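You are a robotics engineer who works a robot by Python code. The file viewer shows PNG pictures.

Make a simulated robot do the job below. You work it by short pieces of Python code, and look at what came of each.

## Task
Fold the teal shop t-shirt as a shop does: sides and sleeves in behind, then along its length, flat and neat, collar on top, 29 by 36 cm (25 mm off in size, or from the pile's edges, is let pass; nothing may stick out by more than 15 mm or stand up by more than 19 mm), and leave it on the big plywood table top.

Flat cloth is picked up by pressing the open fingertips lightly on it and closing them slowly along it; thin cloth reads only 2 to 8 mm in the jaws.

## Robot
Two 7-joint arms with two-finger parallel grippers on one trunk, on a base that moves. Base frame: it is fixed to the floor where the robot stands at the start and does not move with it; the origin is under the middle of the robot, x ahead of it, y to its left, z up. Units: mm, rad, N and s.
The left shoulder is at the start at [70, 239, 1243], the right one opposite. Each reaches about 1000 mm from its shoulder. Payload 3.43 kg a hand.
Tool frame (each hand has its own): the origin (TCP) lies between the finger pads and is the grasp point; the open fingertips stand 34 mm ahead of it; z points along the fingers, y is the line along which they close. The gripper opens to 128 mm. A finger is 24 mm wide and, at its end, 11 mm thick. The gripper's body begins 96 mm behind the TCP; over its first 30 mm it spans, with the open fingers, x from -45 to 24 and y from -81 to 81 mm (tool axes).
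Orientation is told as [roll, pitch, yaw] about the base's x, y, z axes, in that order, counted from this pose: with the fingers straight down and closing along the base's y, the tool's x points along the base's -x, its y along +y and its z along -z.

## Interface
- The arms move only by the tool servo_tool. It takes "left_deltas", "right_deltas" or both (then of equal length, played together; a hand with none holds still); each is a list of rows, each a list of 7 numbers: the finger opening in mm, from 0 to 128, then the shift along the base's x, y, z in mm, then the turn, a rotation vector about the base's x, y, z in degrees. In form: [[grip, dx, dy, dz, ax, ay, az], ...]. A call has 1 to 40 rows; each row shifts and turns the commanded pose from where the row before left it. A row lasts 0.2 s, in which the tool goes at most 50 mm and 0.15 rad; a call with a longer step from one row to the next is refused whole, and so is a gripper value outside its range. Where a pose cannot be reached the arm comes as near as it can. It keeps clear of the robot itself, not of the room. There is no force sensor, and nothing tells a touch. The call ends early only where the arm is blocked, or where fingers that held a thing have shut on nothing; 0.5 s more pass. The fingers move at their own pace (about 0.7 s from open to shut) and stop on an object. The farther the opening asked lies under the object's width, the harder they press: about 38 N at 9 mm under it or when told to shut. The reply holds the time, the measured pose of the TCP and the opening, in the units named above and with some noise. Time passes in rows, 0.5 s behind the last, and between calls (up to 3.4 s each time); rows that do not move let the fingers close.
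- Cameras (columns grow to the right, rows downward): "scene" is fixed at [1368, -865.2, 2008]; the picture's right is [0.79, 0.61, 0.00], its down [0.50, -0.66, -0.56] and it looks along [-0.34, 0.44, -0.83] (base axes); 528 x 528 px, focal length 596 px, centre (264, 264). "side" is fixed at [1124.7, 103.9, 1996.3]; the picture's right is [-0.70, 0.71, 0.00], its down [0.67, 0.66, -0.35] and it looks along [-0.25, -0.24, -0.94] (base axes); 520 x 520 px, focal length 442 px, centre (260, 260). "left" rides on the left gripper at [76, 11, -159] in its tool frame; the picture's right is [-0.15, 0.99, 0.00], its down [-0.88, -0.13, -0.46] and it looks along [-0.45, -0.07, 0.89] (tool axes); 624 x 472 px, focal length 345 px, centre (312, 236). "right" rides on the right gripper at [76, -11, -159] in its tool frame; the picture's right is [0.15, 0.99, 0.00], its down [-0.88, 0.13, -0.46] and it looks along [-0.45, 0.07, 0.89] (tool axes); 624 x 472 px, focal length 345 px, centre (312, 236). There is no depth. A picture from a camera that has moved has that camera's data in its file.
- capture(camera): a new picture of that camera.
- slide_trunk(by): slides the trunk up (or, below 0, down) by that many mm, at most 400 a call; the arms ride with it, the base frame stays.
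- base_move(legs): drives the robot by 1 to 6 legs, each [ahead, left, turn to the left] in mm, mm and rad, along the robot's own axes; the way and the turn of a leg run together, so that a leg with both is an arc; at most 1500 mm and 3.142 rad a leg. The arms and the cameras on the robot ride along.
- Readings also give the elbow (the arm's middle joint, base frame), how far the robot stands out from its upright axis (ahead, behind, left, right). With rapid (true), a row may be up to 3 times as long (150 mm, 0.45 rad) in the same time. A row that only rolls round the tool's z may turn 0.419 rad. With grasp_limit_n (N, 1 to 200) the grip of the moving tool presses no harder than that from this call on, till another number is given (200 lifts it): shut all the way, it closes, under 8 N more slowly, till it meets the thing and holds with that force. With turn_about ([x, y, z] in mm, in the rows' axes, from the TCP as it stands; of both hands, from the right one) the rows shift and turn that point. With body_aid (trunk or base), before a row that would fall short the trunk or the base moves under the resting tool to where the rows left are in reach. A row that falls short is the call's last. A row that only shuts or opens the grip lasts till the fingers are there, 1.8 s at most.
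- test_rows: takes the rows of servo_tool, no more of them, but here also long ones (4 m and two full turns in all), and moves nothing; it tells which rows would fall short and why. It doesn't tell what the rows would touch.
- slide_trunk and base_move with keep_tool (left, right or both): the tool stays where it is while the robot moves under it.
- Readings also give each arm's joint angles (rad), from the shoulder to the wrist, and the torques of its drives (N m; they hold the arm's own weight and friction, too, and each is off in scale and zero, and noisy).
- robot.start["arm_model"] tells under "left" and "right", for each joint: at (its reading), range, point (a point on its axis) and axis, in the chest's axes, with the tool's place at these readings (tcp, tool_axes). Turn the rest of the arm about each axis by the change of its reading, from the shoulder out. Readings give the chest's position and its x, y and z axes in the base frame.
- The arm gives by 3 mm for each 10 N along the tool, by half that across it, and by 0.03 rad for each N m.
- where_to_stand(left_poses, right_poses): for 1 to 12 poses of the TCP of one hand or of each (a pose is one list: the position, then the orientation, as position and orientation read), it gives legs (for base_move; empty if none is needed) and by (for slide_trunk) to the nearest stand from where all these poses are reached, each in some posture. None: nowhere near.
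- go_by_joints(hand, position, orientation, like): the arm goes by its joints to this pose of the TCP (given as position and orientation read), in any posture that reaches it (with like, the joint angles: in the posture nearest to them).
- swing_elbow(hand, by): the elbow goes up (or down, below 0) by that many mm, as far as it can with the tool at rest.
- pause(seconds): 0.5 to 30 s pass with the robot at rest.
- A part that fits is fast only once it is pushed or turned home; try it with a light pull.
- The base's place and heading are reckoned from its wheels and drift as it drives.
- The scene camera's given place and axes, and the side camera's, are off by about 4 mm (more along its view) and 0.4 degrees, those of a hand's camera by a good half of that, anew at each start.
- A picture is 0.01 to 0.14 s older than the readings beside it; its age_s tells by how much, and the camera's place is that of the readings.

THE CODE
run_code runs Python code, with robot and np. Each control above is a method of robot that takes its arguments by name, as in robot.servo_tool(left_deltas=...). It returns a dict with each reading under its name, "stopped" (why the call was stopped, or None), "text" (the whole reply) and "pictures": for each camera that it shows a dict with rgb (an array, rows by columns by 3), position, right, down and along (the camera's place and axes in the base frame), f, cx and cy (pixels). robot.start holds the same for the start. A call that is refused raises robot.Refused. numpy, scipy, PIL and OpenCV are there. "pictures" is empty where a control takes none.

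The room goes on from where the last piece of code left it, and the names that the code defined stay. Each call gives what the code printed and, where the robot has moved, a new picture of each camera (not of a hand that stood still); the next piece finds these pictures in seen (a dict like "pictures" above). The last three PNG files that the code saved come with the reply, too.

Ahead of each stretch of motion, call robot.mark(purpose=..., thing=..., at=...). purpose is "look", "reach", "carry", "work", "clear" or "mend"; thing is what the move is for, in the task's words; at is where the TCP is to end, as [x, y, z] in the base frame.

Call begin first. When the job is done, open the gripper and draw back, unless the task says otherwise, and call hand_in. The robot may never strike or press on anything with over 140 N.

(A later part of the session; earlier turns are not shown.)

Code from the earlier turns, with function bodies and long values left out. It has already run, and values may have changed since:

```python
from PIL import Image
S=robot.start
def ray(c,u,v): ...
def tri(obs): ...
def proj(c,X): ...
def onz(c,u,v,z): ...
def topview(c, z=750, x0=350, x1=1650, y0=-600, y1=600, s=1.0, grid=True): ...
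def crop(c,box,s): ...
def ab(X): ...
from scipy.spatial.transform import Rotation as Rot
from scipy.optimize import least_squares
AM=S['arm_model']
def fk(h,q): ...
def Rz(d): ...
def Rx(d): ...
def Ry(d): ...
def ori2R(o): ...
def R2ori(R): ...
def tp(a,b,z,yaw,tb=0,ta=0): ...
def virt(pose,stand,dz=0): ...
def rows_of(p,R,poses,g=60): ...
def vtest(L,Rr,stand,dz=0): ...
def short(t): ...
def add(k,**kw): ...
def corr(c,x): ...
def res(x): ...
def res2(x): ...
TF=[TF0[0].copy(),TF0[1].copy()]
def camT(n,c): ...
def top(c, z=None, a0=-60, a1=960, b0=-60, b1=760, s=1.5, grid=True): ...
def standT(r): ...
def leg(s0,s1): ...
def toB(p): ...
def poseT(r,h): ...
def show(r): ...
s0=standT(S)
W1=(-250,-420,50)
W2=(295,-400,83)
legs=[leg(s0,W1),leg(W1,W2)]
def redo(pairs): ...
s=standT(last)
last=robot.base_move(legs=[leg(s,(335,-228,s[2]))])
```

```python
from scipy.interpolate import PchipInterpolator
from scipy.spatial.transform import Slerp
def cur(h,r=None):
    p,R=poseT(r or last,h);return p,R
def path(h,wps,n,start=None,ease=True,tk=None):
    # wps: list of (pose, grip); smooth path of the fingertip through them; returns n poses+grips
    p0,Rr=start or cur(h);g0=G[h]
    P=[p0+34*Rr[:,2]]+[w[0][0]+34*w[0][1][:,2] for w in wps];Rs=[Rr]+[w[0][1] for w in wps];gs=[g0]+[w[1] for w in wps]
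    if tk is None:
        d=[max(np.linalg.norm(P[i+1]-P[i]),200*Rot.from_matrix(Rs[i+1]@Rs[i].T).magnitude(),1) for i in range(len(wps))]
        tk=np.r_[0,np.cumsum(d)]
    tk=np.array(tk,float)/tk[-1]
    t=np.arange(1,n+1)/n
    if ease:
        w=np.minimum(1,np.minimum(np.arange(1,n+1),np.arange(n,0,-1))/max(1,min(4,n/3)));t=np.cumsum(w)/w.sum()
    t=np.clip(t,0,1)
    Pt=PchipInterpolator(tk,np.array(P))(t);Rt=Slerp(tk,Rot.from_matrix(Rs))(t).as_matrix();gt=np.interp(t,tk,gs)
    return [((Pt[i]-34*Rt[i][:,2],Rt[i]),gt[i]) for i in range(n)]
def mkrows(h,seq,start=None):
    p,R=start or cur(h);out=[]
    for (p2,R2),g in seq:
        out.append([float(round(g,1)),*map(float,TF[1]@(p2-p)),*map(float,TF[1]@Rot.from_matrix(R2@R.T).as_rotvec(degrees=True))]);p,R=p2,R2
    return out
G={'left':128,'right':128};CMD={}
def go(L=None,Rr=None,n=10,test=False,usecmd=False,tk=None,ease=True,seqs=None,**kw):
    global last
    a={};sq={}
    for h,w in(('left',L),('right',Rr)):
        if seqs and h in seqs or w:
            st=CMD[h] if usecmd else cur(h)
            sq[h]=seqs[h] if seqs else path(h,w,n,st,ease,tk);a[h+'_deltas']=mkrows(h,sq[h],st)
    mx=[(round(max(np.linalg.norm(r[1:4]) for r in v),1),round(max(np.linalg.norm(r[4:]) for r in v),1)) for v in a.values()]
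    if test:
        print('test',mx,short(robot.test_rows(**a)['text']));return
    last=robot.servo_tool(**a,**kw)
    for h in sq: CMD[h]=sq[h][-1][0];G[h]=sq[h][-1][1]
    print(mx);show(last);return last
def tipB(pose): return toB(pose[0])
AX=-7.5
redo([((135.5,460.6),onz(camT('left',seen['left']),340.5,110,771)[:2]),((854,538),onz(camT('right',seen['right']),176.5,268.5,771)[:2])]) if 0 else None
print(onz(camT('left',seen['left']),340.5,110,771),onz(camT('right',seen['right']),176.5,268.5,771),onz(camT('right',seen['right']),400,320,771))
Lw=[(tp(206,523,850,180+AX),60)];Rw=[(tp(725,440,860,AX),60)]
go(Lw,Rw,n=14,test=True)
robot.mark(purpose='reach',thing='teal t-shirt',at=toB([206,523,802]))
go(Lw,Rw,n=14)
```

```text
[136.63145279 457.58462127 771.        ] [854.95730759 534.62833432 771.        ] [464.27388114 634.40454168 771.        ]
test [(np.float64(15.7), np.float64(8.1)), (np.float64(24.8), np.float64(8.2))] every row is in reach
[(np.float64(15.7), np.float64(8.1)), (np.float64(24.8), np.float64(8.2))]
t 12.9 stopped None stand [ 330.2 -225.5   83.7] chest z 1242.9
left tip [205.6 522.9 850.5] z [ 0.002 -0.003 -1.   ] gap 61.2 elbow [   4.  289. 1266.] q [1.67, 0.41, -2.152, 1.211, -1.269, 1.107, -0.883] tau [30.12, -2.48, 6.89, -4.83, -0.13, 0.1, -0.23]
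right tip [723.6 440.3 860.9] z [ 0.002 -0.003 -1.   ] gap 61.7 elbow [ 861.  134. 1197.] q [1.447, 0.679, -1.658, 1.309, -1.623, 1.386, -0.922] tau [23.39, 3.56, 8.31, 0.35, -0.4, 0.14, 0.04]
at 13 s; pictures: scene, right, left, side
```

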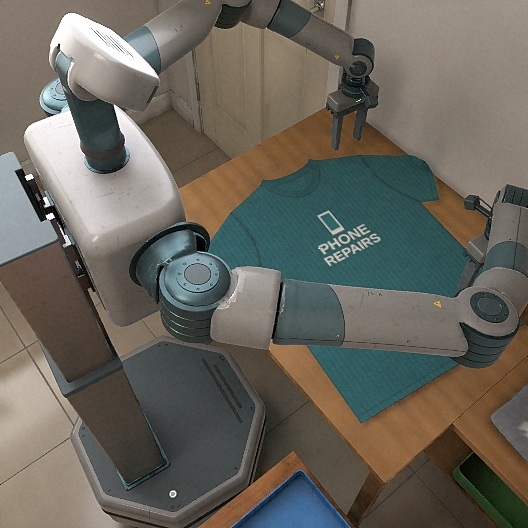

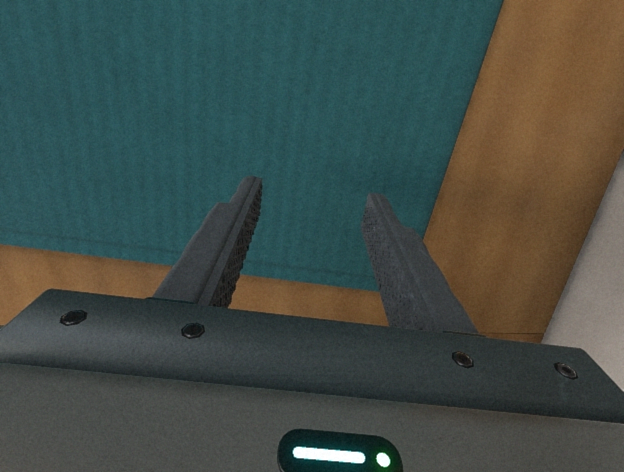

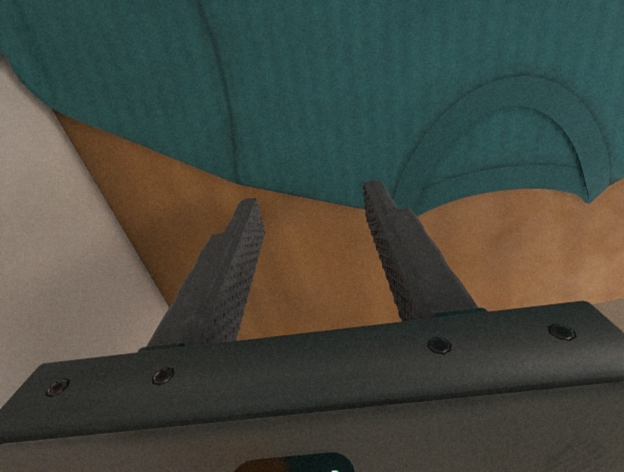

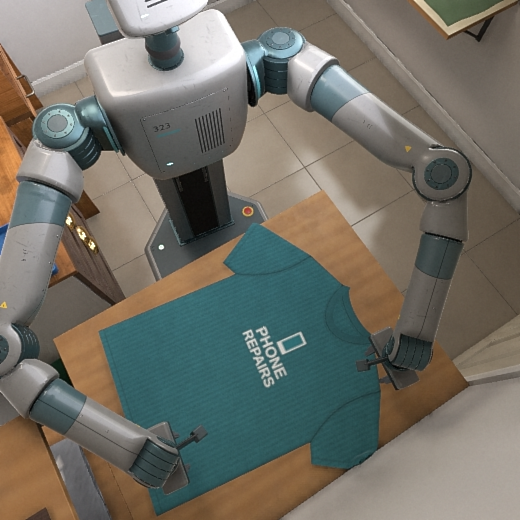

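```python
def chestT(r=None):
    r=r or last
    return TF[1].T@(np.array(r['chest position'])-TF[0]),TF[1].T@np.array(r['chest axes']).T
def ik(h,pose,q0,r=None,shift=(0,0,0)):
    c,Q=chestT(r);c=c+np.array(shift);q=np.array(q0,float)
    p,R=Q.T@(pose[0]-c),Q.T@pose[1]
    def err(q):
        p1,R1,_=fk(h,q);return np.r_[(p-p1)/300,Rot.from_matrix(R@R1.T).as_rotvec()]
    for it in range(200):
        e=err(q)
        if np.linalg.norm(e)<1e-4: break
        J=np.array([(e-err(q+1e-5*np.eye(7)[i]))/1e-5 for i in range(7)]).T
        dq=J.T@np.linalg.solve(J@J.T+1e-4*np.eye(6),e);q+=dq*min(1,.05/np.abs(dq).max())
    return q,(fk(h,q)[2]@Q.T+c)
def shelfd(P):
    pts_=np.r_[np.linspace(P[1],P[3],30),np.linspace(P[3],P[5],30),np.linspace(P[5],P[6],5)]
    d=np.c_[np.maximum(874-pts_[:,0],0),np.maximum(249-pts_[:,1],0),np.maximum(np.maximum(1115-pts_[:,2],pts_[:,2]-1137),0)]
    return np.linalg.norm(d,axis=1).min()
def swivel(h,q0,dz):
    q=np.array(q0,float);p,R,P=fk(h,q);z=P[3][2]+dz
    def f(x):
        p1,R1,P1=fk(h,x);return np.r_[p1-p,300*Rot.from_matrix(R@R1.T).as_rotvec(),P1[3][2]-z]
    return least_squares(f,q).x
q0=last['right_joint angles']
for dz in(0,60,100,140,170):
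    q=swivel('right',q0,dz);out=[]
    for pose in(cur('right'),tp(775,442,830,AX),tp(810,443,800,AX),tp(810,443,768,AX)):
        q,P=ik('right',pose,q);out.append((P[3].round(0),round(shelfd(P))))
    print(dz,out,q.round(2))
PC={k:dict(v) for k,v in seen.items()}
Image.fromarray(top(camT('left',seen['left']),a0=100,a1=340,b0=290,b1=640,s=4)).save('t_left.png')
Image.fromarray(top(camT('right',seen['right']),a0=700,a1=920,b0=300,b1=600,s=4)).save('t_right.png')
crop(seen['left'],(380,50,624,230),6).save('c.png')
```

```text
0 [(array([ 855.,  136., 1196.]), 74), (array([ 864.,  126., 1181.]), 46), (array([ 863.,  123., 1165.]), 31), (array([ 854.,  126., 1148.]), 38)] [ 1.3   0.67 -1.66  1.01 -1.61  1.24 -1.2 ]
60 [(array([ 843.,  150., 1254.]), 104), (array([ 854.,  141., 1232.]), 66), (array([ 855.,  138., 1210.]), 41), (array([ 846.,  143., 1190.]), 40)] [ 1.46  0.63 -2.03  1.01 -1.35  1.08 -1.21]
100 [(array([ 823.,  162., 1293.]), 125), (array([ 837.,  154., 1266.]), 80), (array([ 841.,  152., 1239.]), 51), (array([ 833.,  156., 1216.]), 51)] [ 1.55  0.59 -2.27  1.01 -1.16  0.98 -1.26]
140 [(array([ 787.,  177., 1332.]), 142), (array([ 808.,  171., 1299.]), 92), (array([ 817.,  168., 1267.]), 62), (array([ 811.,  173., 1242.]), 64)] [ 1.63  0.51 -2.54  1.01 -0.89  0.86 -1.34]
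170 [(array([ 737.,  194., 1361.]), 150), (array([ 765.,  190., 1326.]), 100), (array([ 781.,  188., 1290.]), 69), (array([ 778.,  192., 1263.]), 74)] [ 1.69  0.4  -2.82  1.01 -0.55  0.76 -1.5 ]
at 13 s; pictures: t_left.png, t_right.png, c.png
```

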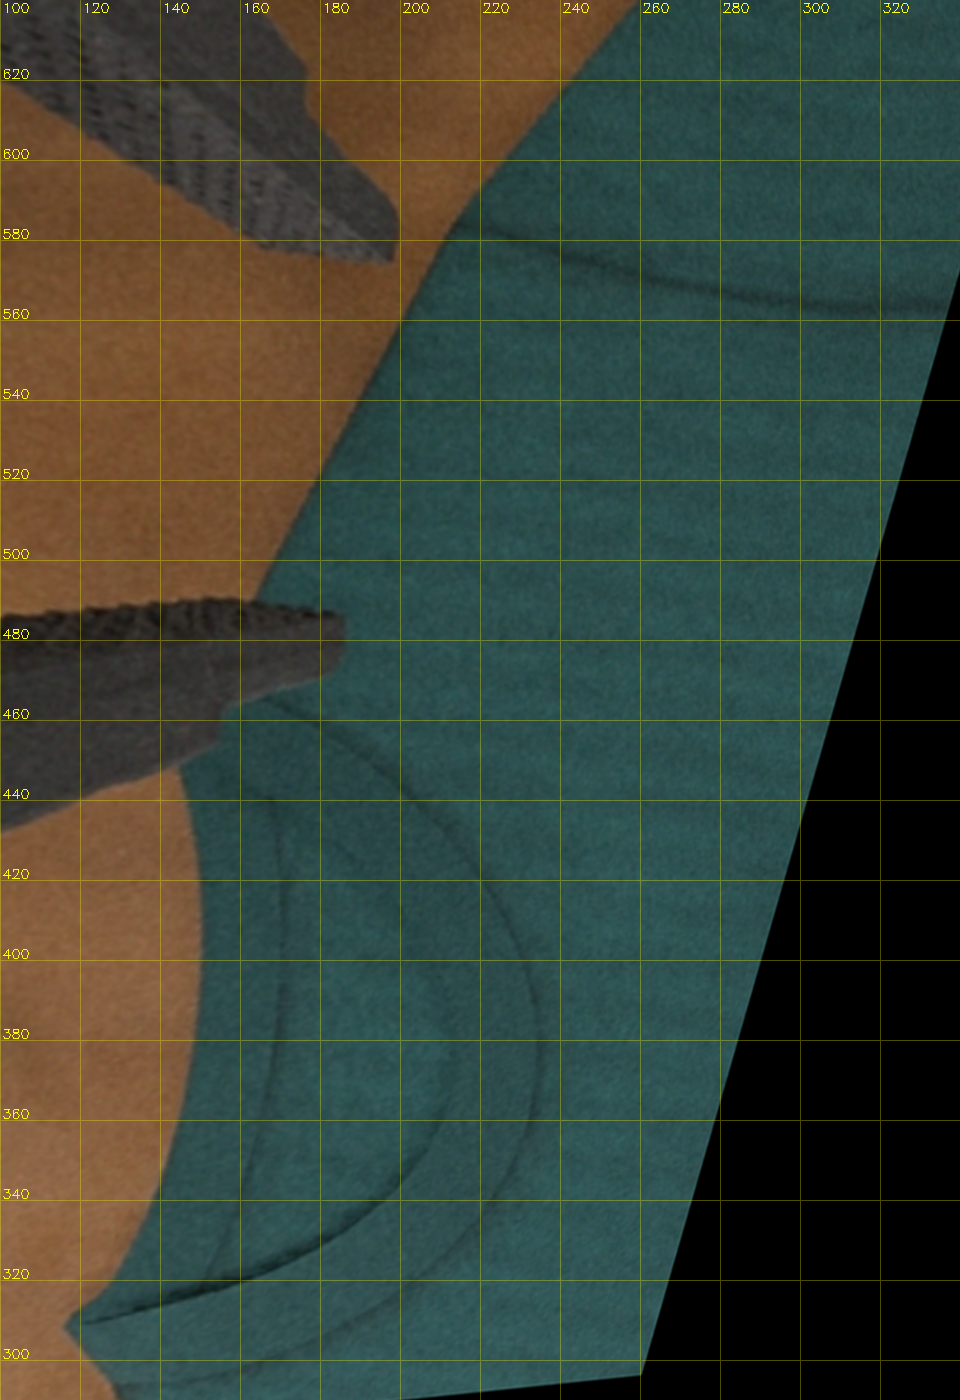

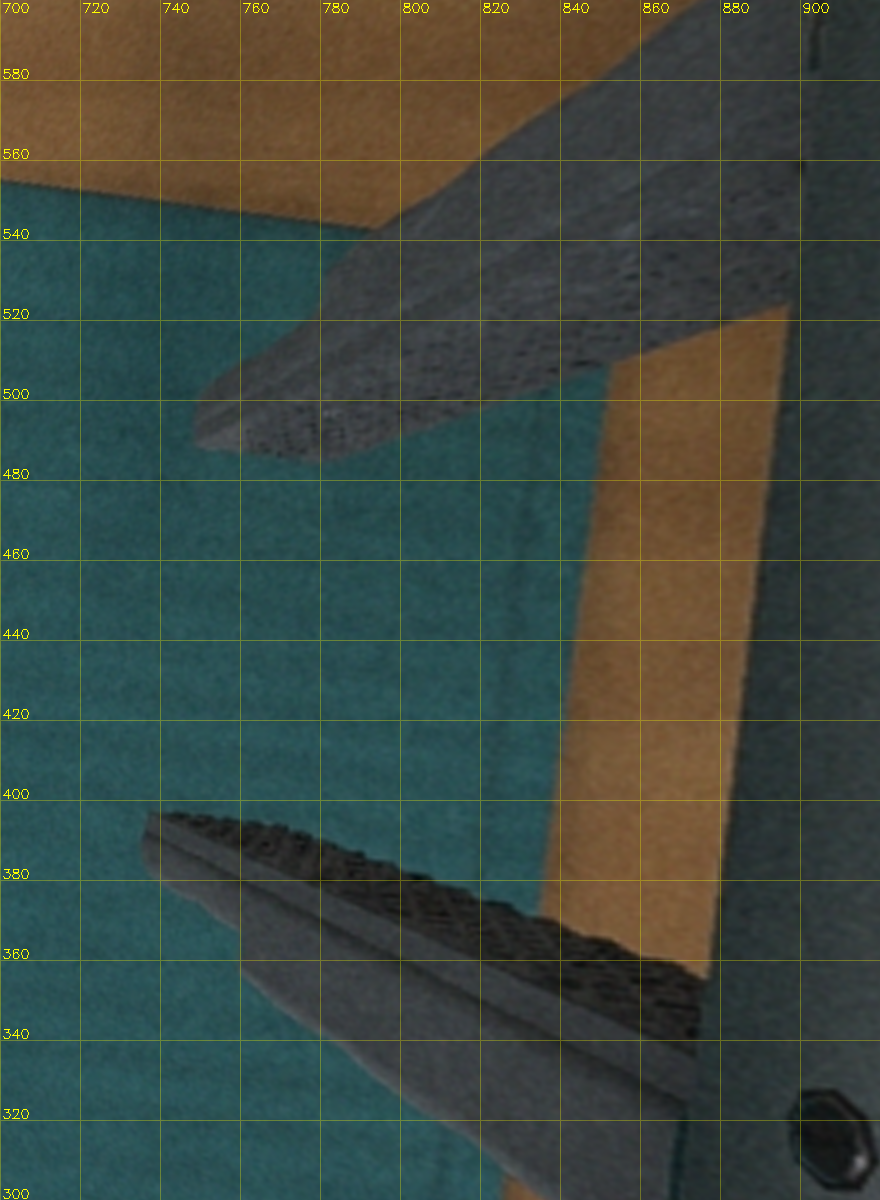

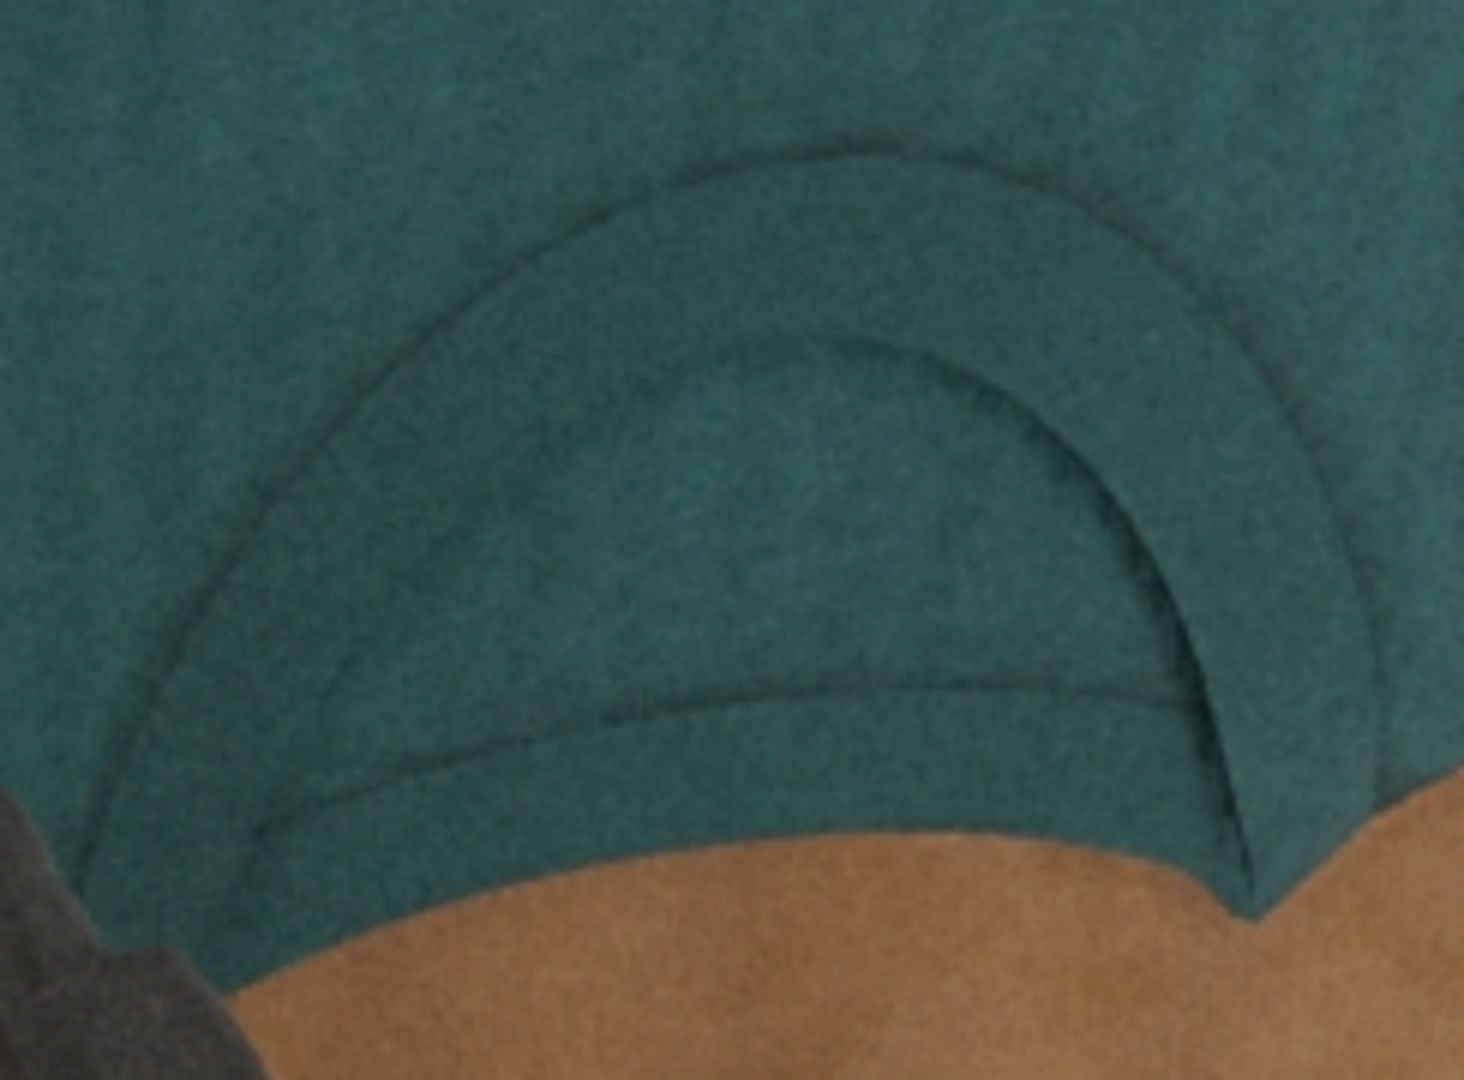

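```python
robot.mark(purpose='reach',thing='teal t-shirt',at=toB([804,441,802]))
last=robot.swing_elbow(hand='right',by=135);show(last)
q=last['right_joint angles'];out=[]
for pose in(cur('right'),tp(760,441,810,AX),tp(785,441,790,AX),tp(804,441,783,AX),tp(804,441,768,AX)):
    q,P=ik('right',pose,q);out.append((P[3].round(0),round(shelfd(P))))
print(out)
if min(o[1] for o in out)>62:
    go([(tp(208,521,783,180+AX),60)],[(tp(765,441,803,AX),60),(tp(804,441,783,AX),60)],n=7)
    q,P=ik('right',cur('right'),last['right_joint angles']);print(shelfd(P))
```

```text
t 15.0 stopped None stand [ 330.2 -225.5   83.6] chest z 1243.0
left tip [206.7 522.7 850.5] z [-0.001 -0.005 -1.   ] gap 61.2 elbow [   2.  288. 1265.] q [1.669, 0.415, -2.142, 1.218, -1.281, 1.112, -0.876] tau [29.42, -2.33, 6.91, -4.92, -0.12, 0.03, -0.3]
right tip [725.3 440.1 859.5] z [-0.001 -0.005 -1.   ] gap 61.7 elbow [ 797.  173. 1333.] q [1.871, 0.466, -2.559, 1.314, -0.969, 0.883, -1.073] tau [28.43, -2.03, 6.61, -3.57, -0.45, 0.24, 0.06]
[(array([ 795.,  176., 1327.]), 138), (array([ 806.,  176., 1286.]), 99), (array([ 813.,  173., 1265.]), 78), (array([ 819.,  170., 1255.]), 64), (array([ 816.,  172., 1243.]), 64)]
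[(np.float64(12.1), np.float64(0.1)), (np.float64(20.4), np.float64(0.1))]
t 16.9 stopped stopped in row 7 (right hand): the arm was blocked; the commanded pose is now the measured one stand [ 330.2 -225.5   83.6] chest z 1241.9
left tip [207.9 521.9 792. ] z [-0.003  0.005 -1.   ] gap 61.2 elbow [  13.  291. 1228.] q [1.58, 0.389, -2.157, 1.164, -1.318, 1.038, -0.878] tau [30.02, -1.62, 6.76, -5.0, -0.04, 0.0, -0.34]
right tip [787.2 442.  790.5] z [-0.004  0.003 -1.   ] gap 61.7 elbow [ 844.  151. 1238.] q [1.614, 0.611, -2.253, 1.147, -1.227, 0.99, -1.141] tau [27.37, 0.67, 7.27, -2.2, -0.3, 0.06, 0.06]
60.14624499887645
at 17 s; pictures: scene, right, left, side
```

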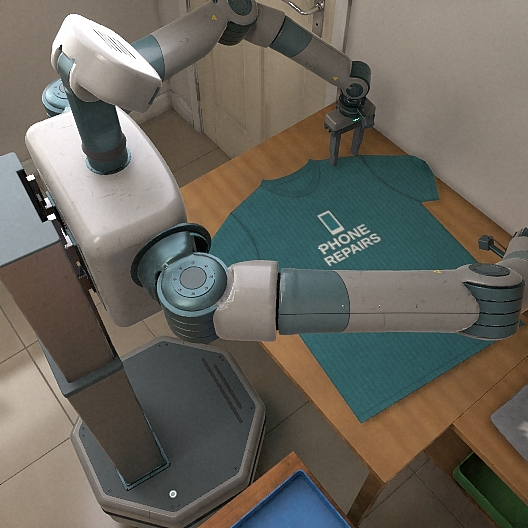

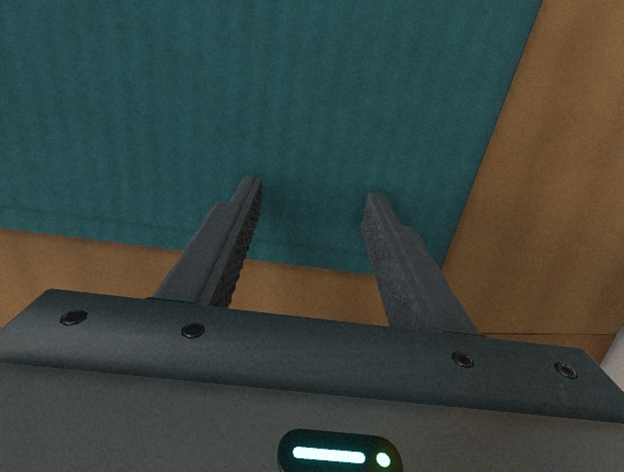

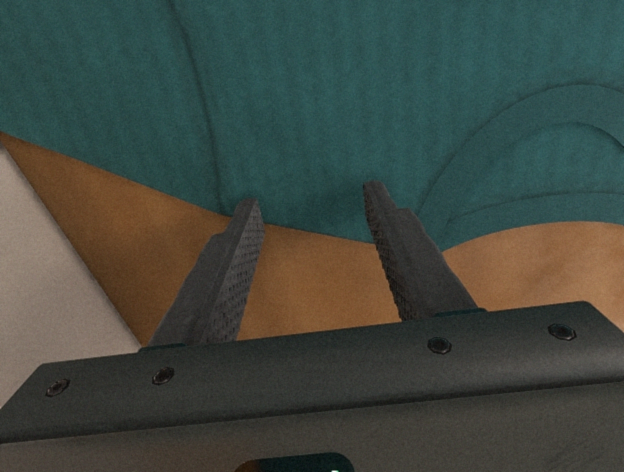

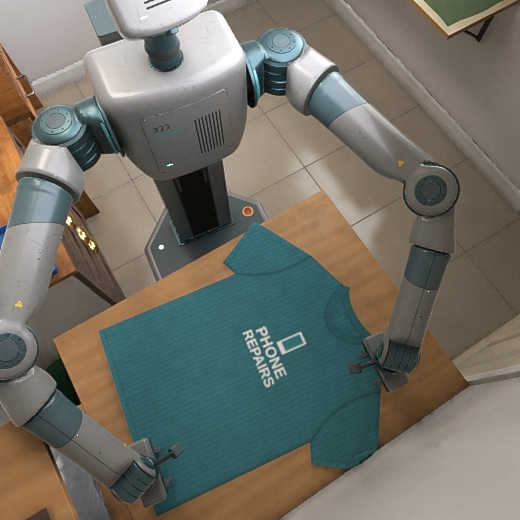

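```python
print(last['text'][:200])
def clear_all(pose,dz,h='right',db=0):
    c,Q=chestT();sh=Q@np.array(AM[h]['point'][1])+c+np.array([0,db,dz]);w=pose[0]-236*pose[1][:,2]
    d=np.linalg.norm(w-sh);x=(d*d+429.6**2-338.2**2)/(2*d);o=np.sqrt(max(429.6**2-x*x,0));e=(w-sh)/d
    out=np.cross(e,[0,0,1]);out/=np.linalg.norm(out);up=np.cross(out,e);r=[]
    for ang in(0,15,30,45,60):
        el=sh+x*e+o*(np.cos(np.radians(ang))*out+np.sin(np.radians(ang))*up)
        P=np.zeros((7,3));P[1]=sh;P[3]=el;P[5]=w;P[6]=w+50*pose[1][:,2];r.append((round(shelfd(P)),round(el[0]),round(el[2])))
    return round(d),r
print('now',clear_all(cur('right'),0));print('blocked',clear_all(tp(800,441,785,AX),0))
for dz in(80,110,130):
    for a_ in(790,800):
        print(dz,a_,clear_all(tp(a_,441,790,AX),dz),clear_all(tp(a_,441,767,AX),dz))
crop(seen['side'],(0,330,200,520),6).save('c.png')
```

```text
time_s: 16.9
left_position: [820.5, 222.2, 826.0]
left_orientation: [-0.005, -0.004, 2.763]
left_finger_gap: 61.2
left_joint angles: [1.58, 0.389, -2.157, 1.164, -1.318, 1.038, -0.878]
left_joint torq
now (685, [(42, 861, 1138), (41, 859, 1181), (55, 846, 1220), (71, 824, 1255), (84, 792, 1281)])
blocked (691, [(38, 862, 1135), (36, 860, 1176), (47, 848, 1215), (62, 826, 1248), (75, 796, 1273)])
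80 790 (711, [(57, 834, 1173), (59, 834, 1207), (68, 824, 1239), (78, 806, 1267), (86, 781, 1288)]) (720, [(64, 823, 1160), (63, 823, 1192), (70, 814, 1221), (80, 798, 1246), (89, 775, 1265)])
80 800 (715, [(52, 835, 1173), (54, 835, 1207), (62, 826, 1238), (71, 809, 1265), (78, 784, 1285)]) (723, [(59, 824, 1160), (58, 824, 1191), (65, 816, 1219), (74, 801, 1243), (81, 778, 1262)])
110 790 (723, [(66, 819, 1186), (69, 819, 1217), (75, 811, 1245), (82, 795, 1269), (88, 773, 1288)]) (733, [(75, 805, 1174), (74, 806, 1201), (79, 799, 1225), (86, 785, 1247), (92, 765, 1263)])
110 800 (726, [(62, 820, 1187), (63, 820, 1216), (68, 813, 1243), (75, 798, 1267), (79, 776, 1285)]) (736, [(70, 806, 1174), (70, 806, 1200), (74, 800, 1223), (79, 787, 1244), (84, 768, 1260)])
130 790 (731, [(74, 807, 1196), (75, 808, 1223), (80, 800, 1248), (85, 786, 1270), (89, 766, 1286)]) (742, [(84, 791, 1183), (83, 791, 1206), (86, 785, 1227), (90, 773, 1246), (95, 756, 1260)])
130 800 (734, [(70, 808, 1196), (70, 808, 1222), (73, 802, 1246), (77, 788, 1267), (81, 769, 1283)]) (744, [(79, 790, 1183), (78, 791, 1205), (80, 786, 1225), (83, 775, 1242), (87, 759, 1255)])
at 17 s; pictures: c.png
```

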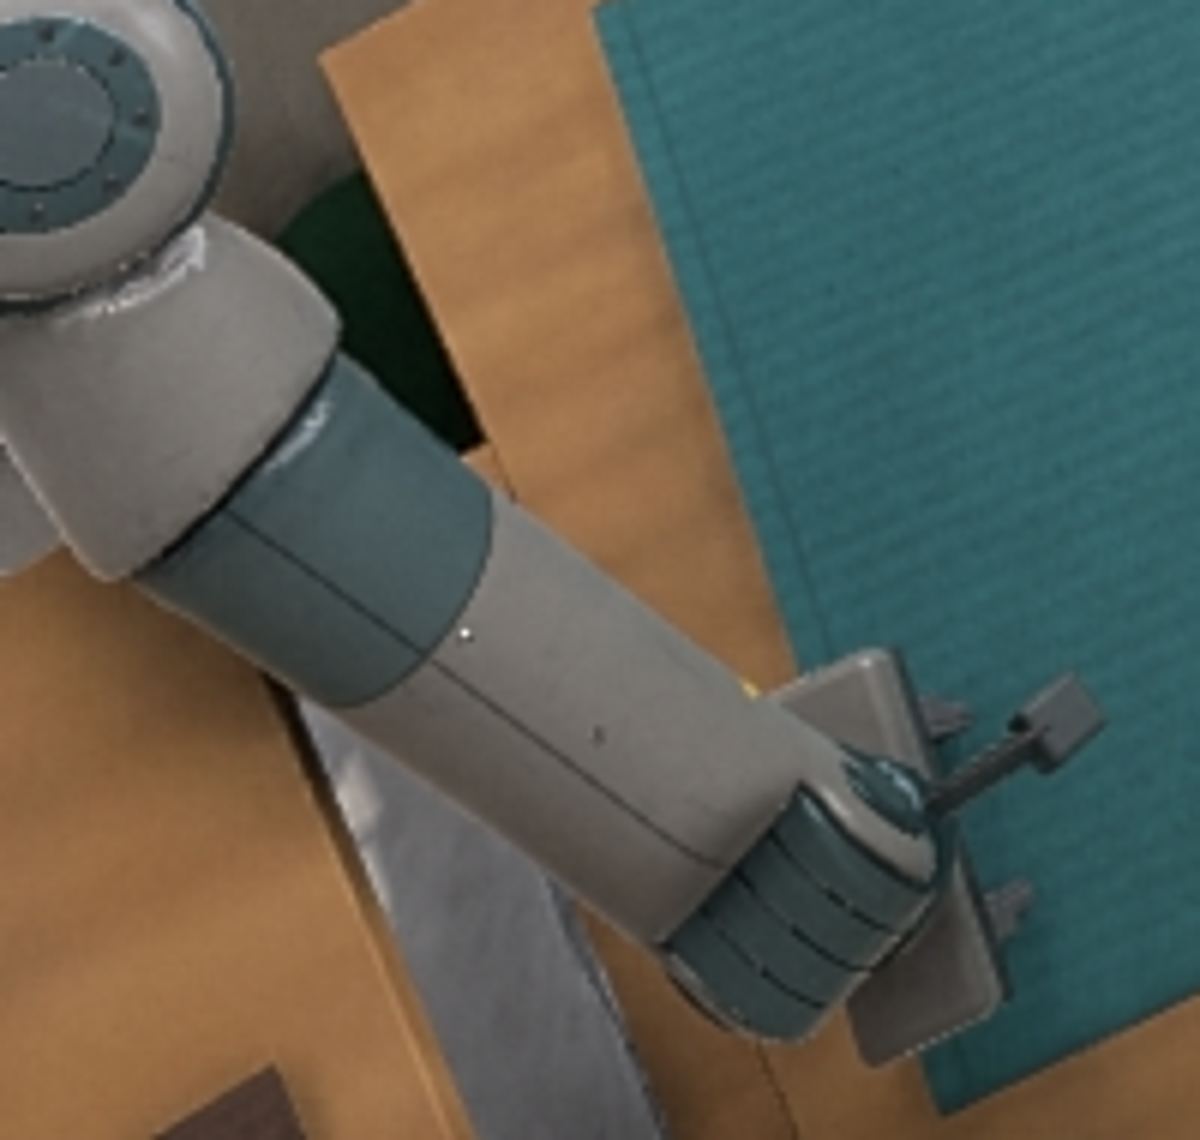

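```python
robot.mark(purpose='mend',thing='teal t-shirt',at=toB([787,442,824]))
last=robot.slide_trunk(by=130,keep_tool='both');show(last)
q,P=ik('right',cur('right'),last['right_joint angles']);print(shelfd(P))
if last['stopped'] is None and shelfd(P)>70:
    robot.mark(purpose='reach',thing='teal t-shirt',at=toB([802,441,802]))
    go([(tp(208,521,774,180+AX),60)],[(tp(802,441,774,AX),60)],n=4)
    q,P=ik('right',cur('right'),last['right_joint angles']);print(shelfd(P))
```

```text
t 19.6 stopped None stand [ 330.2 -225.5   83.7] chest z 1371.5
left tip [208.4 521.6 790.8] z [-0.004  0.004 -1.   ] gap 61.2 elbow [  56.  282. 1258.] q [1.339, 0.281, -2.152, 0.873, -1.318, 0.93, -1.007] tau [30.26, -0.19, 4.63, -4.78, -0.24, -0.1, -0.26]
right tip [786.5 442.7 789.4] z [-0.004  0.002 -1.   ] gap 61.7 elbow [ 801.  165. 1264.] q [1.34, 0.497, -2.192, 0.846, -1.199, 0.888, -1.278] tau [29.23, 4.19, 6.18, -2.37, -0.51, 0.1, 0.0]
83.38156389565832
[(np.float64(4.8), np.float64(0.1)), (np.float64(6.2), np.float64(0.1))]
t 22.1 stopped None stand [ 330.2 -225.5   83.7] chest z 1371.5
left tip [205.9 520.5 775.6] z [-0.004  0.004 -1.   ] gap 61.2 elbow [  61.  279. 1245.] q [1.307, 0.271, -2.147, 0.831, -1.318, 0.92, -1.031] tau [29.74, -0.65, 4.63, -4.8, -0.08, -0.04, -0.31]
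right tip [801.6 439.1 776. ] z [ 0.001 -0.004 -1.   ] gap 59.8 elbow [ 798.  161. 1250.] q [1.3, 0.492, -2.171, 0.777, -1.183, 0.897, -1.337] tau [28.94, 4.65, 4.75, -1.57, -0.5, 0.0, 0.09]
76.29535728908684
at 22 s; pictures: scene, right, left, side
```

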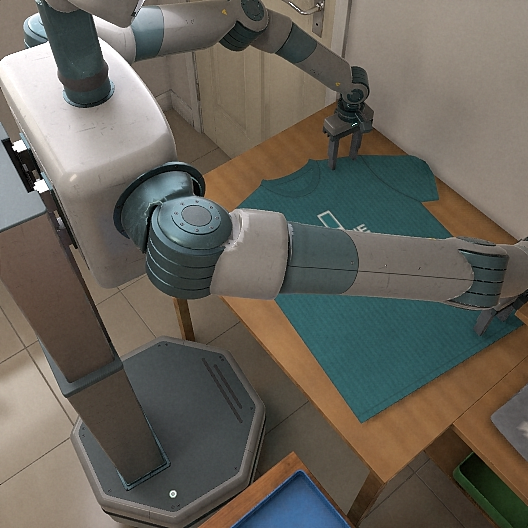

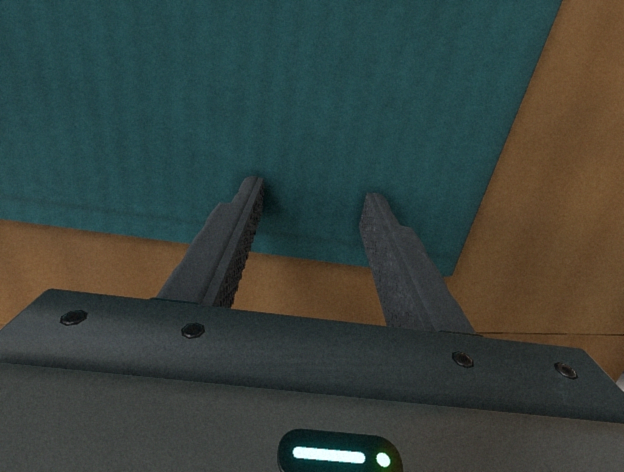

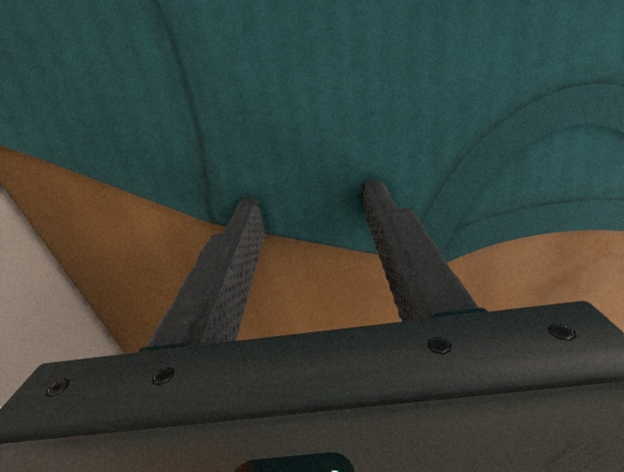

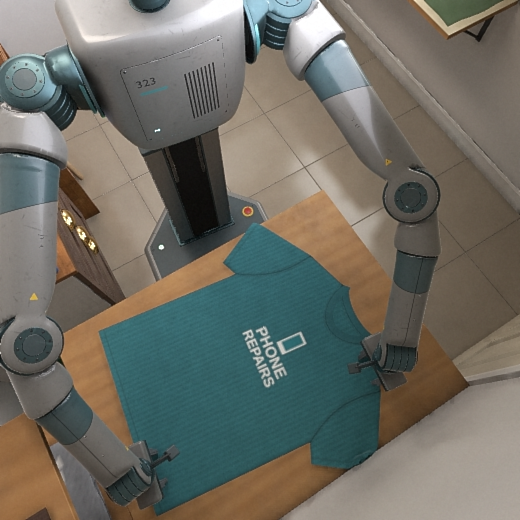

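```python
prev=last
def force(h,r1,r0):
    q=np.array(r1[h+'_joint angles']);p,R,_=fk(h,q)
    J=np.array([(fk(h,q+1e-5*np.eye(7)[i])[0]-p)/1e-5 for i in range(7)])/1000
    d=np.array(r1[h+'_joint torques'])-np.array(r0[h+'_joint torques'])
    return chestT()[1]@np.linalg.lstsq(J,d,rcond=None)[0]
PD={k:dict(v) for k,v in seen.items()}
go([(tp(209,521.5,765.5,180+AX),60)],[(tp(803,441,765.5,AX),60)],n=3,usecmd=True)
for h in('left','right'): print(h,force(h,last,prev).round(1))
```

```text
[(np.float64(2.9), np.float64(0.0)), (np.float64(2.9), np.float64(0.0))]
t 23.2 stopped None stand [ 330.2 -225.5   83.7] chest z 1371.8
left tip [206.8 521.4 772. ] z [ 0.005 -0.003 -1.   ] gap 60.1 elbow [  68.  277. 1237.] q [1.285, 0.255, -2.128, 0.775, -1.297, 0.934, -1.077] tau [23.12, -1.37, 2.46, -4.35, -0.02, 0.01, -0.3]
right tip [802.1 439.6 772.3] z [-0.    -0.002 -1.   ] gap 59.6 elbow [ 793.  162. 1243.] q [1.281, 0.478, -2.159, 0.735, -1.173, 0.904, -1.365] tau [23.03, 3.69, 3.86, -2.76, -0.79, -0.07, 0.03]
left [  0.7   1.2 -11.2]
right [  1.7   5.2 -13.3]
at 23 s; pictures: scene, right, left, side
```

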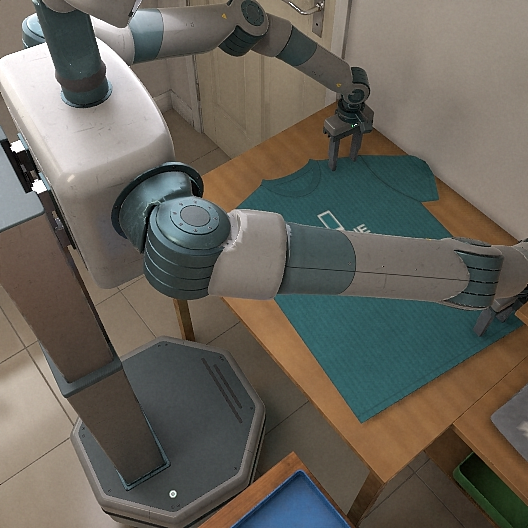

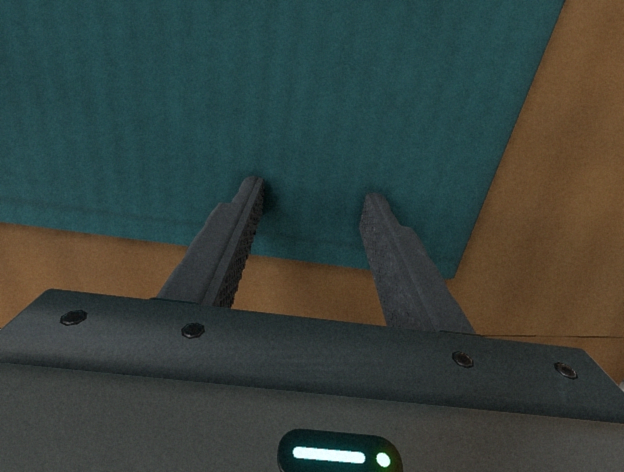

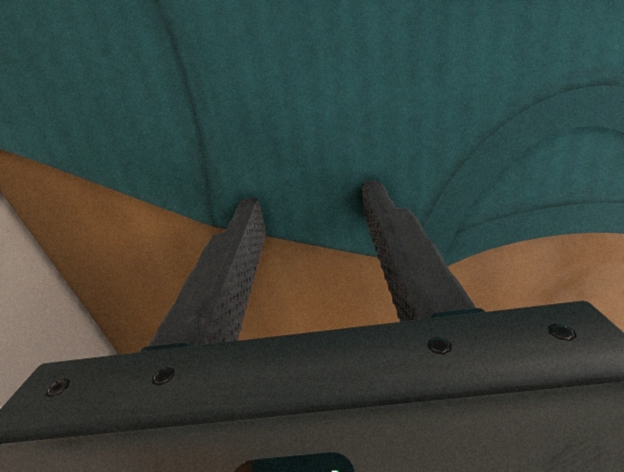

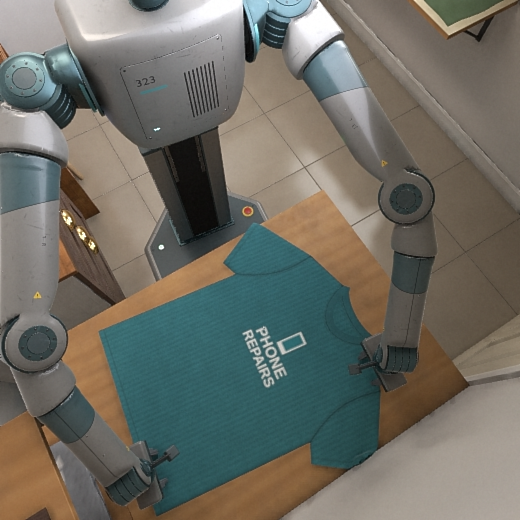

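```python
def grip(hs,gs,dz=0):
    global last
    a={h+'_deltas':[[float(g),0,0,dz/len(gs),0,0,0] for g in gs] for h in hs}
    last=robot.servo_tool(**a)
    for h in hs:
        G[h]=gs[-1];CMD[h]=(CMD[h][0]+np.array([0,0,dz]),CMD[h][1])
    show(last)
robot.mark(purpose='work',thing='teal t-shirt',at=toB([803,441,805]))
grip(('left','right'),[54,48,42,36,30,24,18,12,0,0],dz=1)
for h in('left','right'): print(h,force(h,last,prev).round(1))
```

```text
t 30.4 stopped None stand [ 330.2 -225.5   83.7] chest z 1371.6
left tip [207.7 521.5 772.1] z [ 0.004 -0.006 -1.   ] gap 5.0 elbow [  69.  277. 1236.] q [1.285, 0.253, -2.126, 0.77, -1.295, 0.939, -1.075] tau [25.25, -0.02, 2.4, -4.79, -0.47, -0.21, -0.25]
right tip [802.4 439.1 772.5] z [-0.004  0.001 -1.   ] gap 4.3 elbow [ 794.  161. 1243.] q [1.283, 0.483, -2.155, 0.738, -1.173, 0.902, -1.367] tau [23.73, 4.28, 4.19, -1.77, -0.6, -0.01, 0.09]
left [-0.8  1.5 -8.3]
right [ 0.9  2.5 -9.8]
at 30 s; pictures: scene, right, left, side
```

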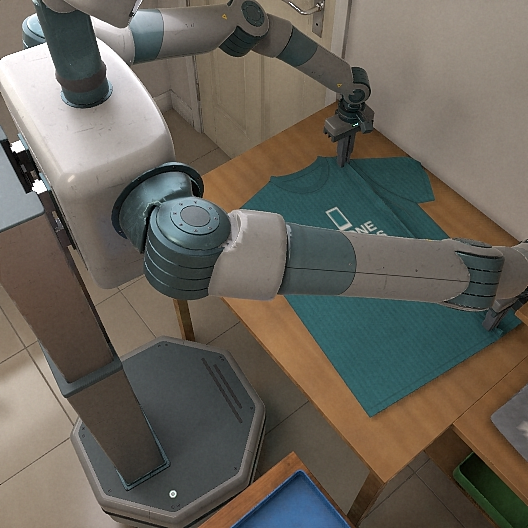

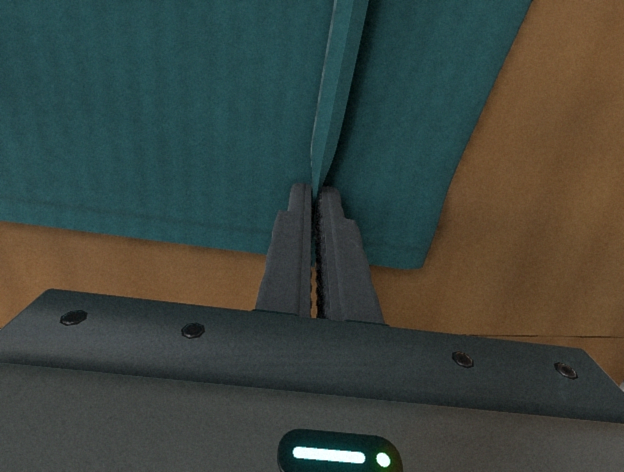

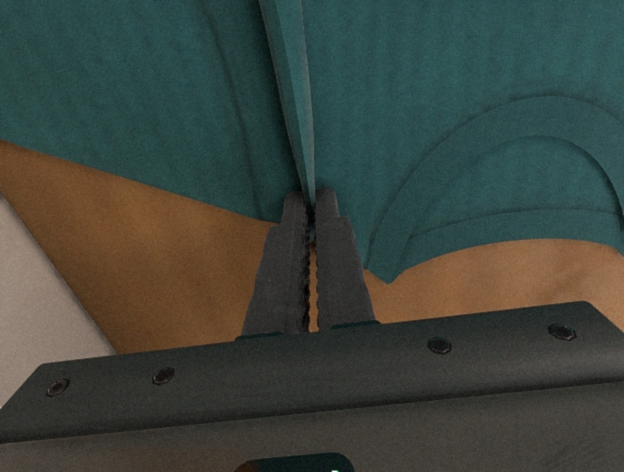

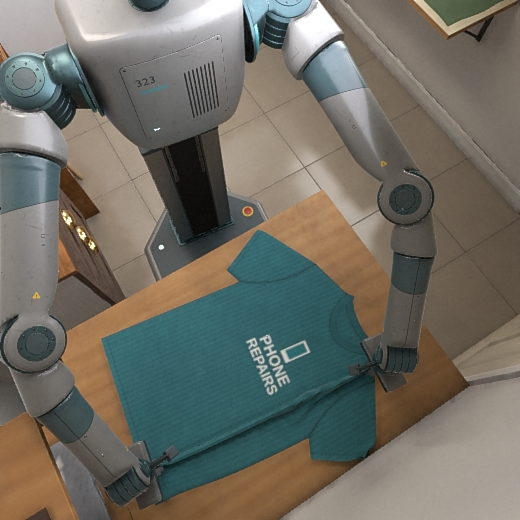

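```python
def pair(am,bm,z,ang,tb,D):
    e=np.array([np.cos(np.radians(ang)),np.sin(np.radians(ang))])*D/2
    return tp(am-e[0],bm-e[1],z,180+ang,tb),tp(am+e[0],bm+e[1],z,ang,tb)
def pairs(l,D,g=0):
    P=[pair(*x,D) for x in l];return [(p[0],g) for p in P],[(p[1],g) for p in P]
def worst(wp,n,dz=0,db=0):
    return [min(x[0] for x in clear_all(p,dz,db=db)[1]) for p,g in path('right',wp,n)]
D1=602.5
Lw,Rw=pairs([(470,482,800,-7,0),(420,495,900,-4,6),(405,520,1010,-1.5,14)],D1)
print(worst(Rw,12));go(Lw,Rw,n=12,test=True,tk=[0,50,160,275])
robot.mark(purpose='work',thing='teal t-shirt',at=toB([703,635,1325]))
if min(worst(Rw,12))>66: go(Lw,Rw,n=12,tk=[0,50,160,275])
```

```text
[76, 80, 85, 89, 98, 110, 124, 138, 154, 166, 175, 179]
test [(np.float64(32.8), np.float64(2.2)), (np.float64(33.5), np.float64(2.2))] every row is in reach
[(np.float64(32.8), np.float64(2.2)), (np.float64(33.5), np.float64(2.2))]
t 34.2 stopped None stand [ 330.2 -225.5   83.7] chest z 1372.0
left tip [ 103.9  526.8 1005.4] z [-0.006  0.242 -0.97 ] gap 4.9 elbow [-110.  242. 1421.] q [1.765, 0.695, -2.182, 1.56, -1.642, 0.953, -0.579] tau [26.91, -3.34, 7.98, -4.11, -0.43, -0.06, -0.23]
right tip [ 706.5  511.7 1006.5] z [ 0.006  0.242 -0.97 ] gap 4.1 elbow [ 828.  160. 1415.] q [1.735, 0.571, -2.187, 1.321, -1.443, 0.897, -0.939] tau [28.95, 0.21, 8.48, -2.47, -0.61, -0.01, 0.03]
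at 35 s; pictures: scene, right, left, side
```

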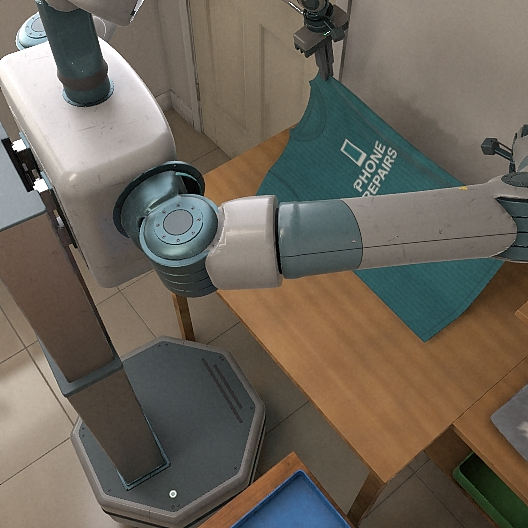

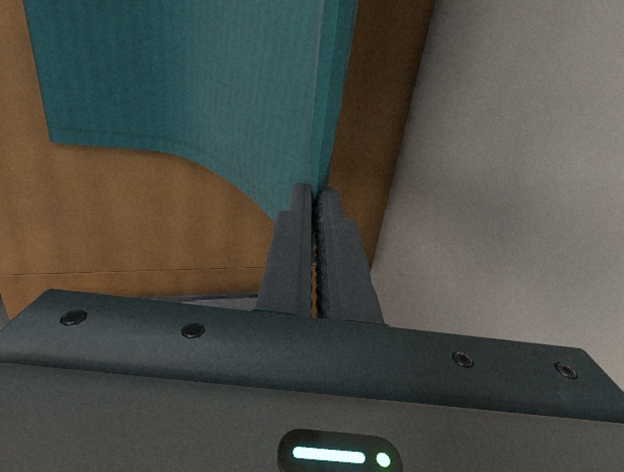

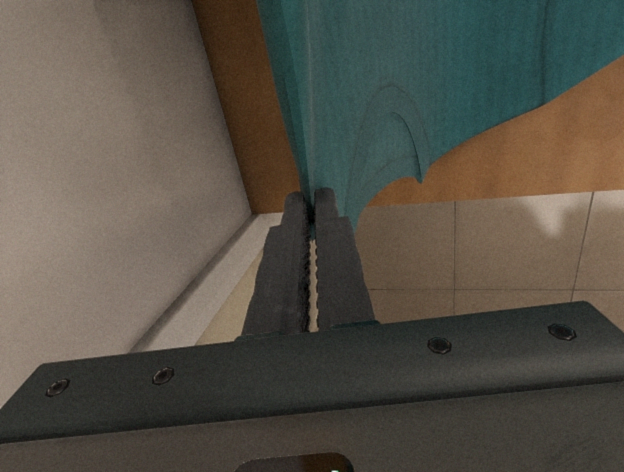

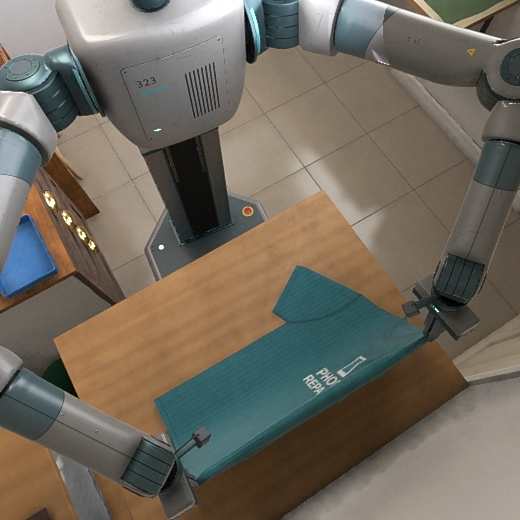

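```python
Lw,Rw=pairs([(405,575,1160,0,22),(405,635,1292,0,30)],D1)
go(Lw,Rw,n=13,test=True)
robot.mark(purpose='work',thing='teal t-shirt',at=toB([706,618,1321]))
go(Lw,Rw,n=13)
```

```text
test [(np.float64(30.3), np.float64(1.7)), (np.float64(30.6), np.float64(1.7))] every row is in reach
[(np.float64(30.3), np.float64(1.7)), (np.float64(30.6), np.float64(1.7))]
t 37.8 stopped None stand [ 330.2 -225.5   83.7] chest z 1372.5
left tip [ 103.5  635.6 1292. ] z [ 0.     0.507 -0.862] gap 4.9 elbow [ -97.  217. 1531.] q [2.07, 0.653, -2.033, 1.356, -1.541, 1.133, -0.756] tau [27.73, -5.24, 7.89, -6.12, -0.81, -0.41, -0.27]
right tip [ 705.7  635.9 1292.1] z [-0.004  0.497 -0.868] gap 4.1 elbow [ 782.  164. 1514.] q [1.967, 0.457, -1.998, 0.963, -1.316, 1.082, -1.213] tau [30.72, -1.58, 8.21, -3.3, -0.73, -0.43, 0.03]
at 38 s; pictures: scene, right, left, side
```

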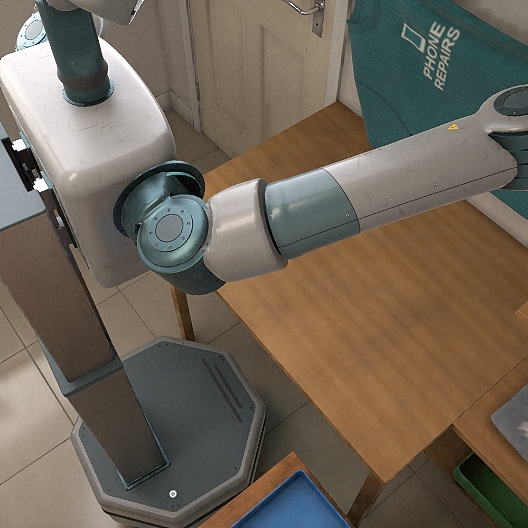

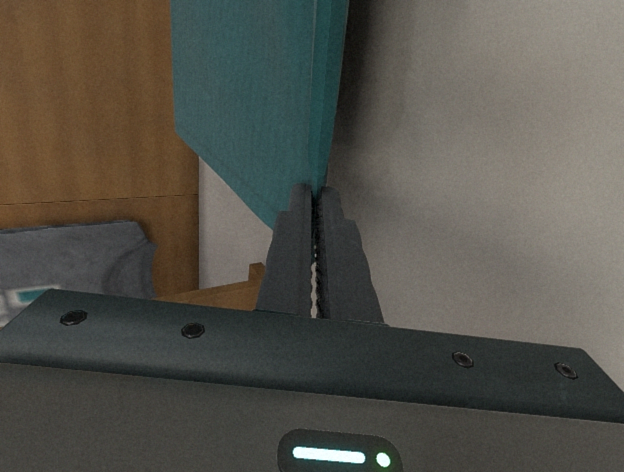

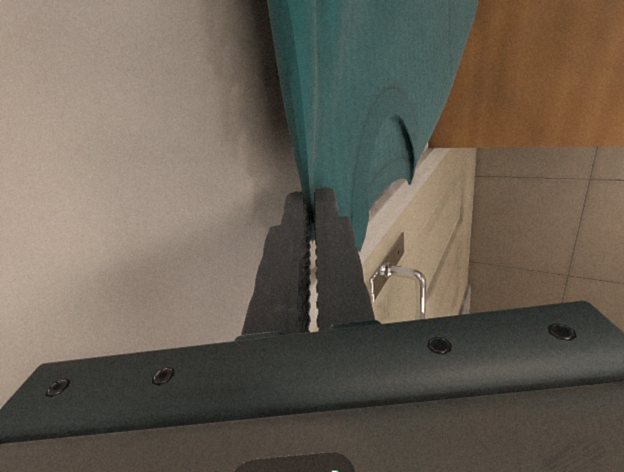

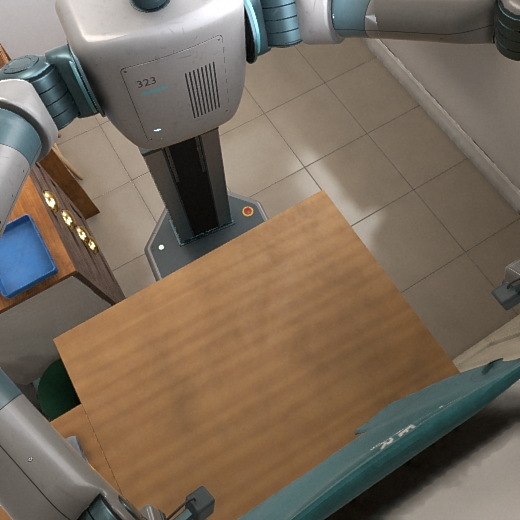

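```python
cs=camT('side',seen['side']);cn=camT('scene',seen['scene'])
for z in(770,790,820): print(z,onz(cs,356,432,z).round(0),proj(cn,onz(cs,356,432,z)).round(0))
print(proj(cs,[212,635,790]),proj(cn,[212,635,790]))
a=crop(seen['side'],(300,340,520,520),5);b=crop(seen['scene'],(330,90,528,270),5)
im=Image.new('RGB',(2090,900));im.paste(a,(0,0));im.paste(b,(1100,0));im.save('c.png')
def vtest2(Lw,Rw,da=0,db=0,dz=0,n=20):
    a={}
    for h,w in(('left',Lw),('right',Rw)):
        sq=[((p-np.array([da,db,dz]),R),g) for (p,R),g in w];a[h+'_deltas']=mkrows(h,sq)
    print(short(robot.test_rows(**a)['text']))
l=[(405,560,1240,0,30),(405,400,1100,0,30),(405,330,1030,0,30),(405,260,960,0,30),(405,190,880,0,32),(405,130,820,0,35),(405,85,782,0,35)]
for db in(0,-150,-200,-250):
    print(db);vtest2(*pairs(l,D1),db=db)
```

```text
770 [328. 634. 770.] [401. 171.]
790 [331. 632. 790.] [402. 167.]
820 [336. 628. 820.] [405. 161.]
[394.20043871 407.60626707] [373.25885082 142.1367267 ]
0
left hand would fall short: row 4, 5, 6, 7 (row 4: joint 4 at its end ; short by 10.0 mm and 0.0 rad; another posture of the arm reaches the last pose)
-150
left hand would fall short: row 6, 7 (row 6: joint 5 at its end ; short by 63.0 mm and 0.052 rad; another posture of the arm reaches the last pose)
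right hand would fall short: row 1 (row 1: the arm is stretched; short by 10.0 mm and 0.0 rad; another posture of the arm reaches the last pose)
-200
left hand would fall short: row 6, 7 (row 6: joint 5 at its end ; short by 41.0 mm and 0.017 rad; another posture of the arm reaches the last pose)
right hand would fall short: row 1, 2 (row 1: the arm is stretched; short by 67.0 mm and 0.0 rad; another posture of the arm reaches the last pose)
-250
left hand would fall short: row 1, 2, 6, 7 (row 1: the arm is stretched; short by 45.0 mm and 0.0 rad; another posture of the arm reaches the last pose)
right hand would fall short: row 1, 2 (row 1: the arm is stretched; short by 118.0 mm and 0.0 rad; another posture of the arm reaches the last pose)
at 39 s; pictures: scene, side
```

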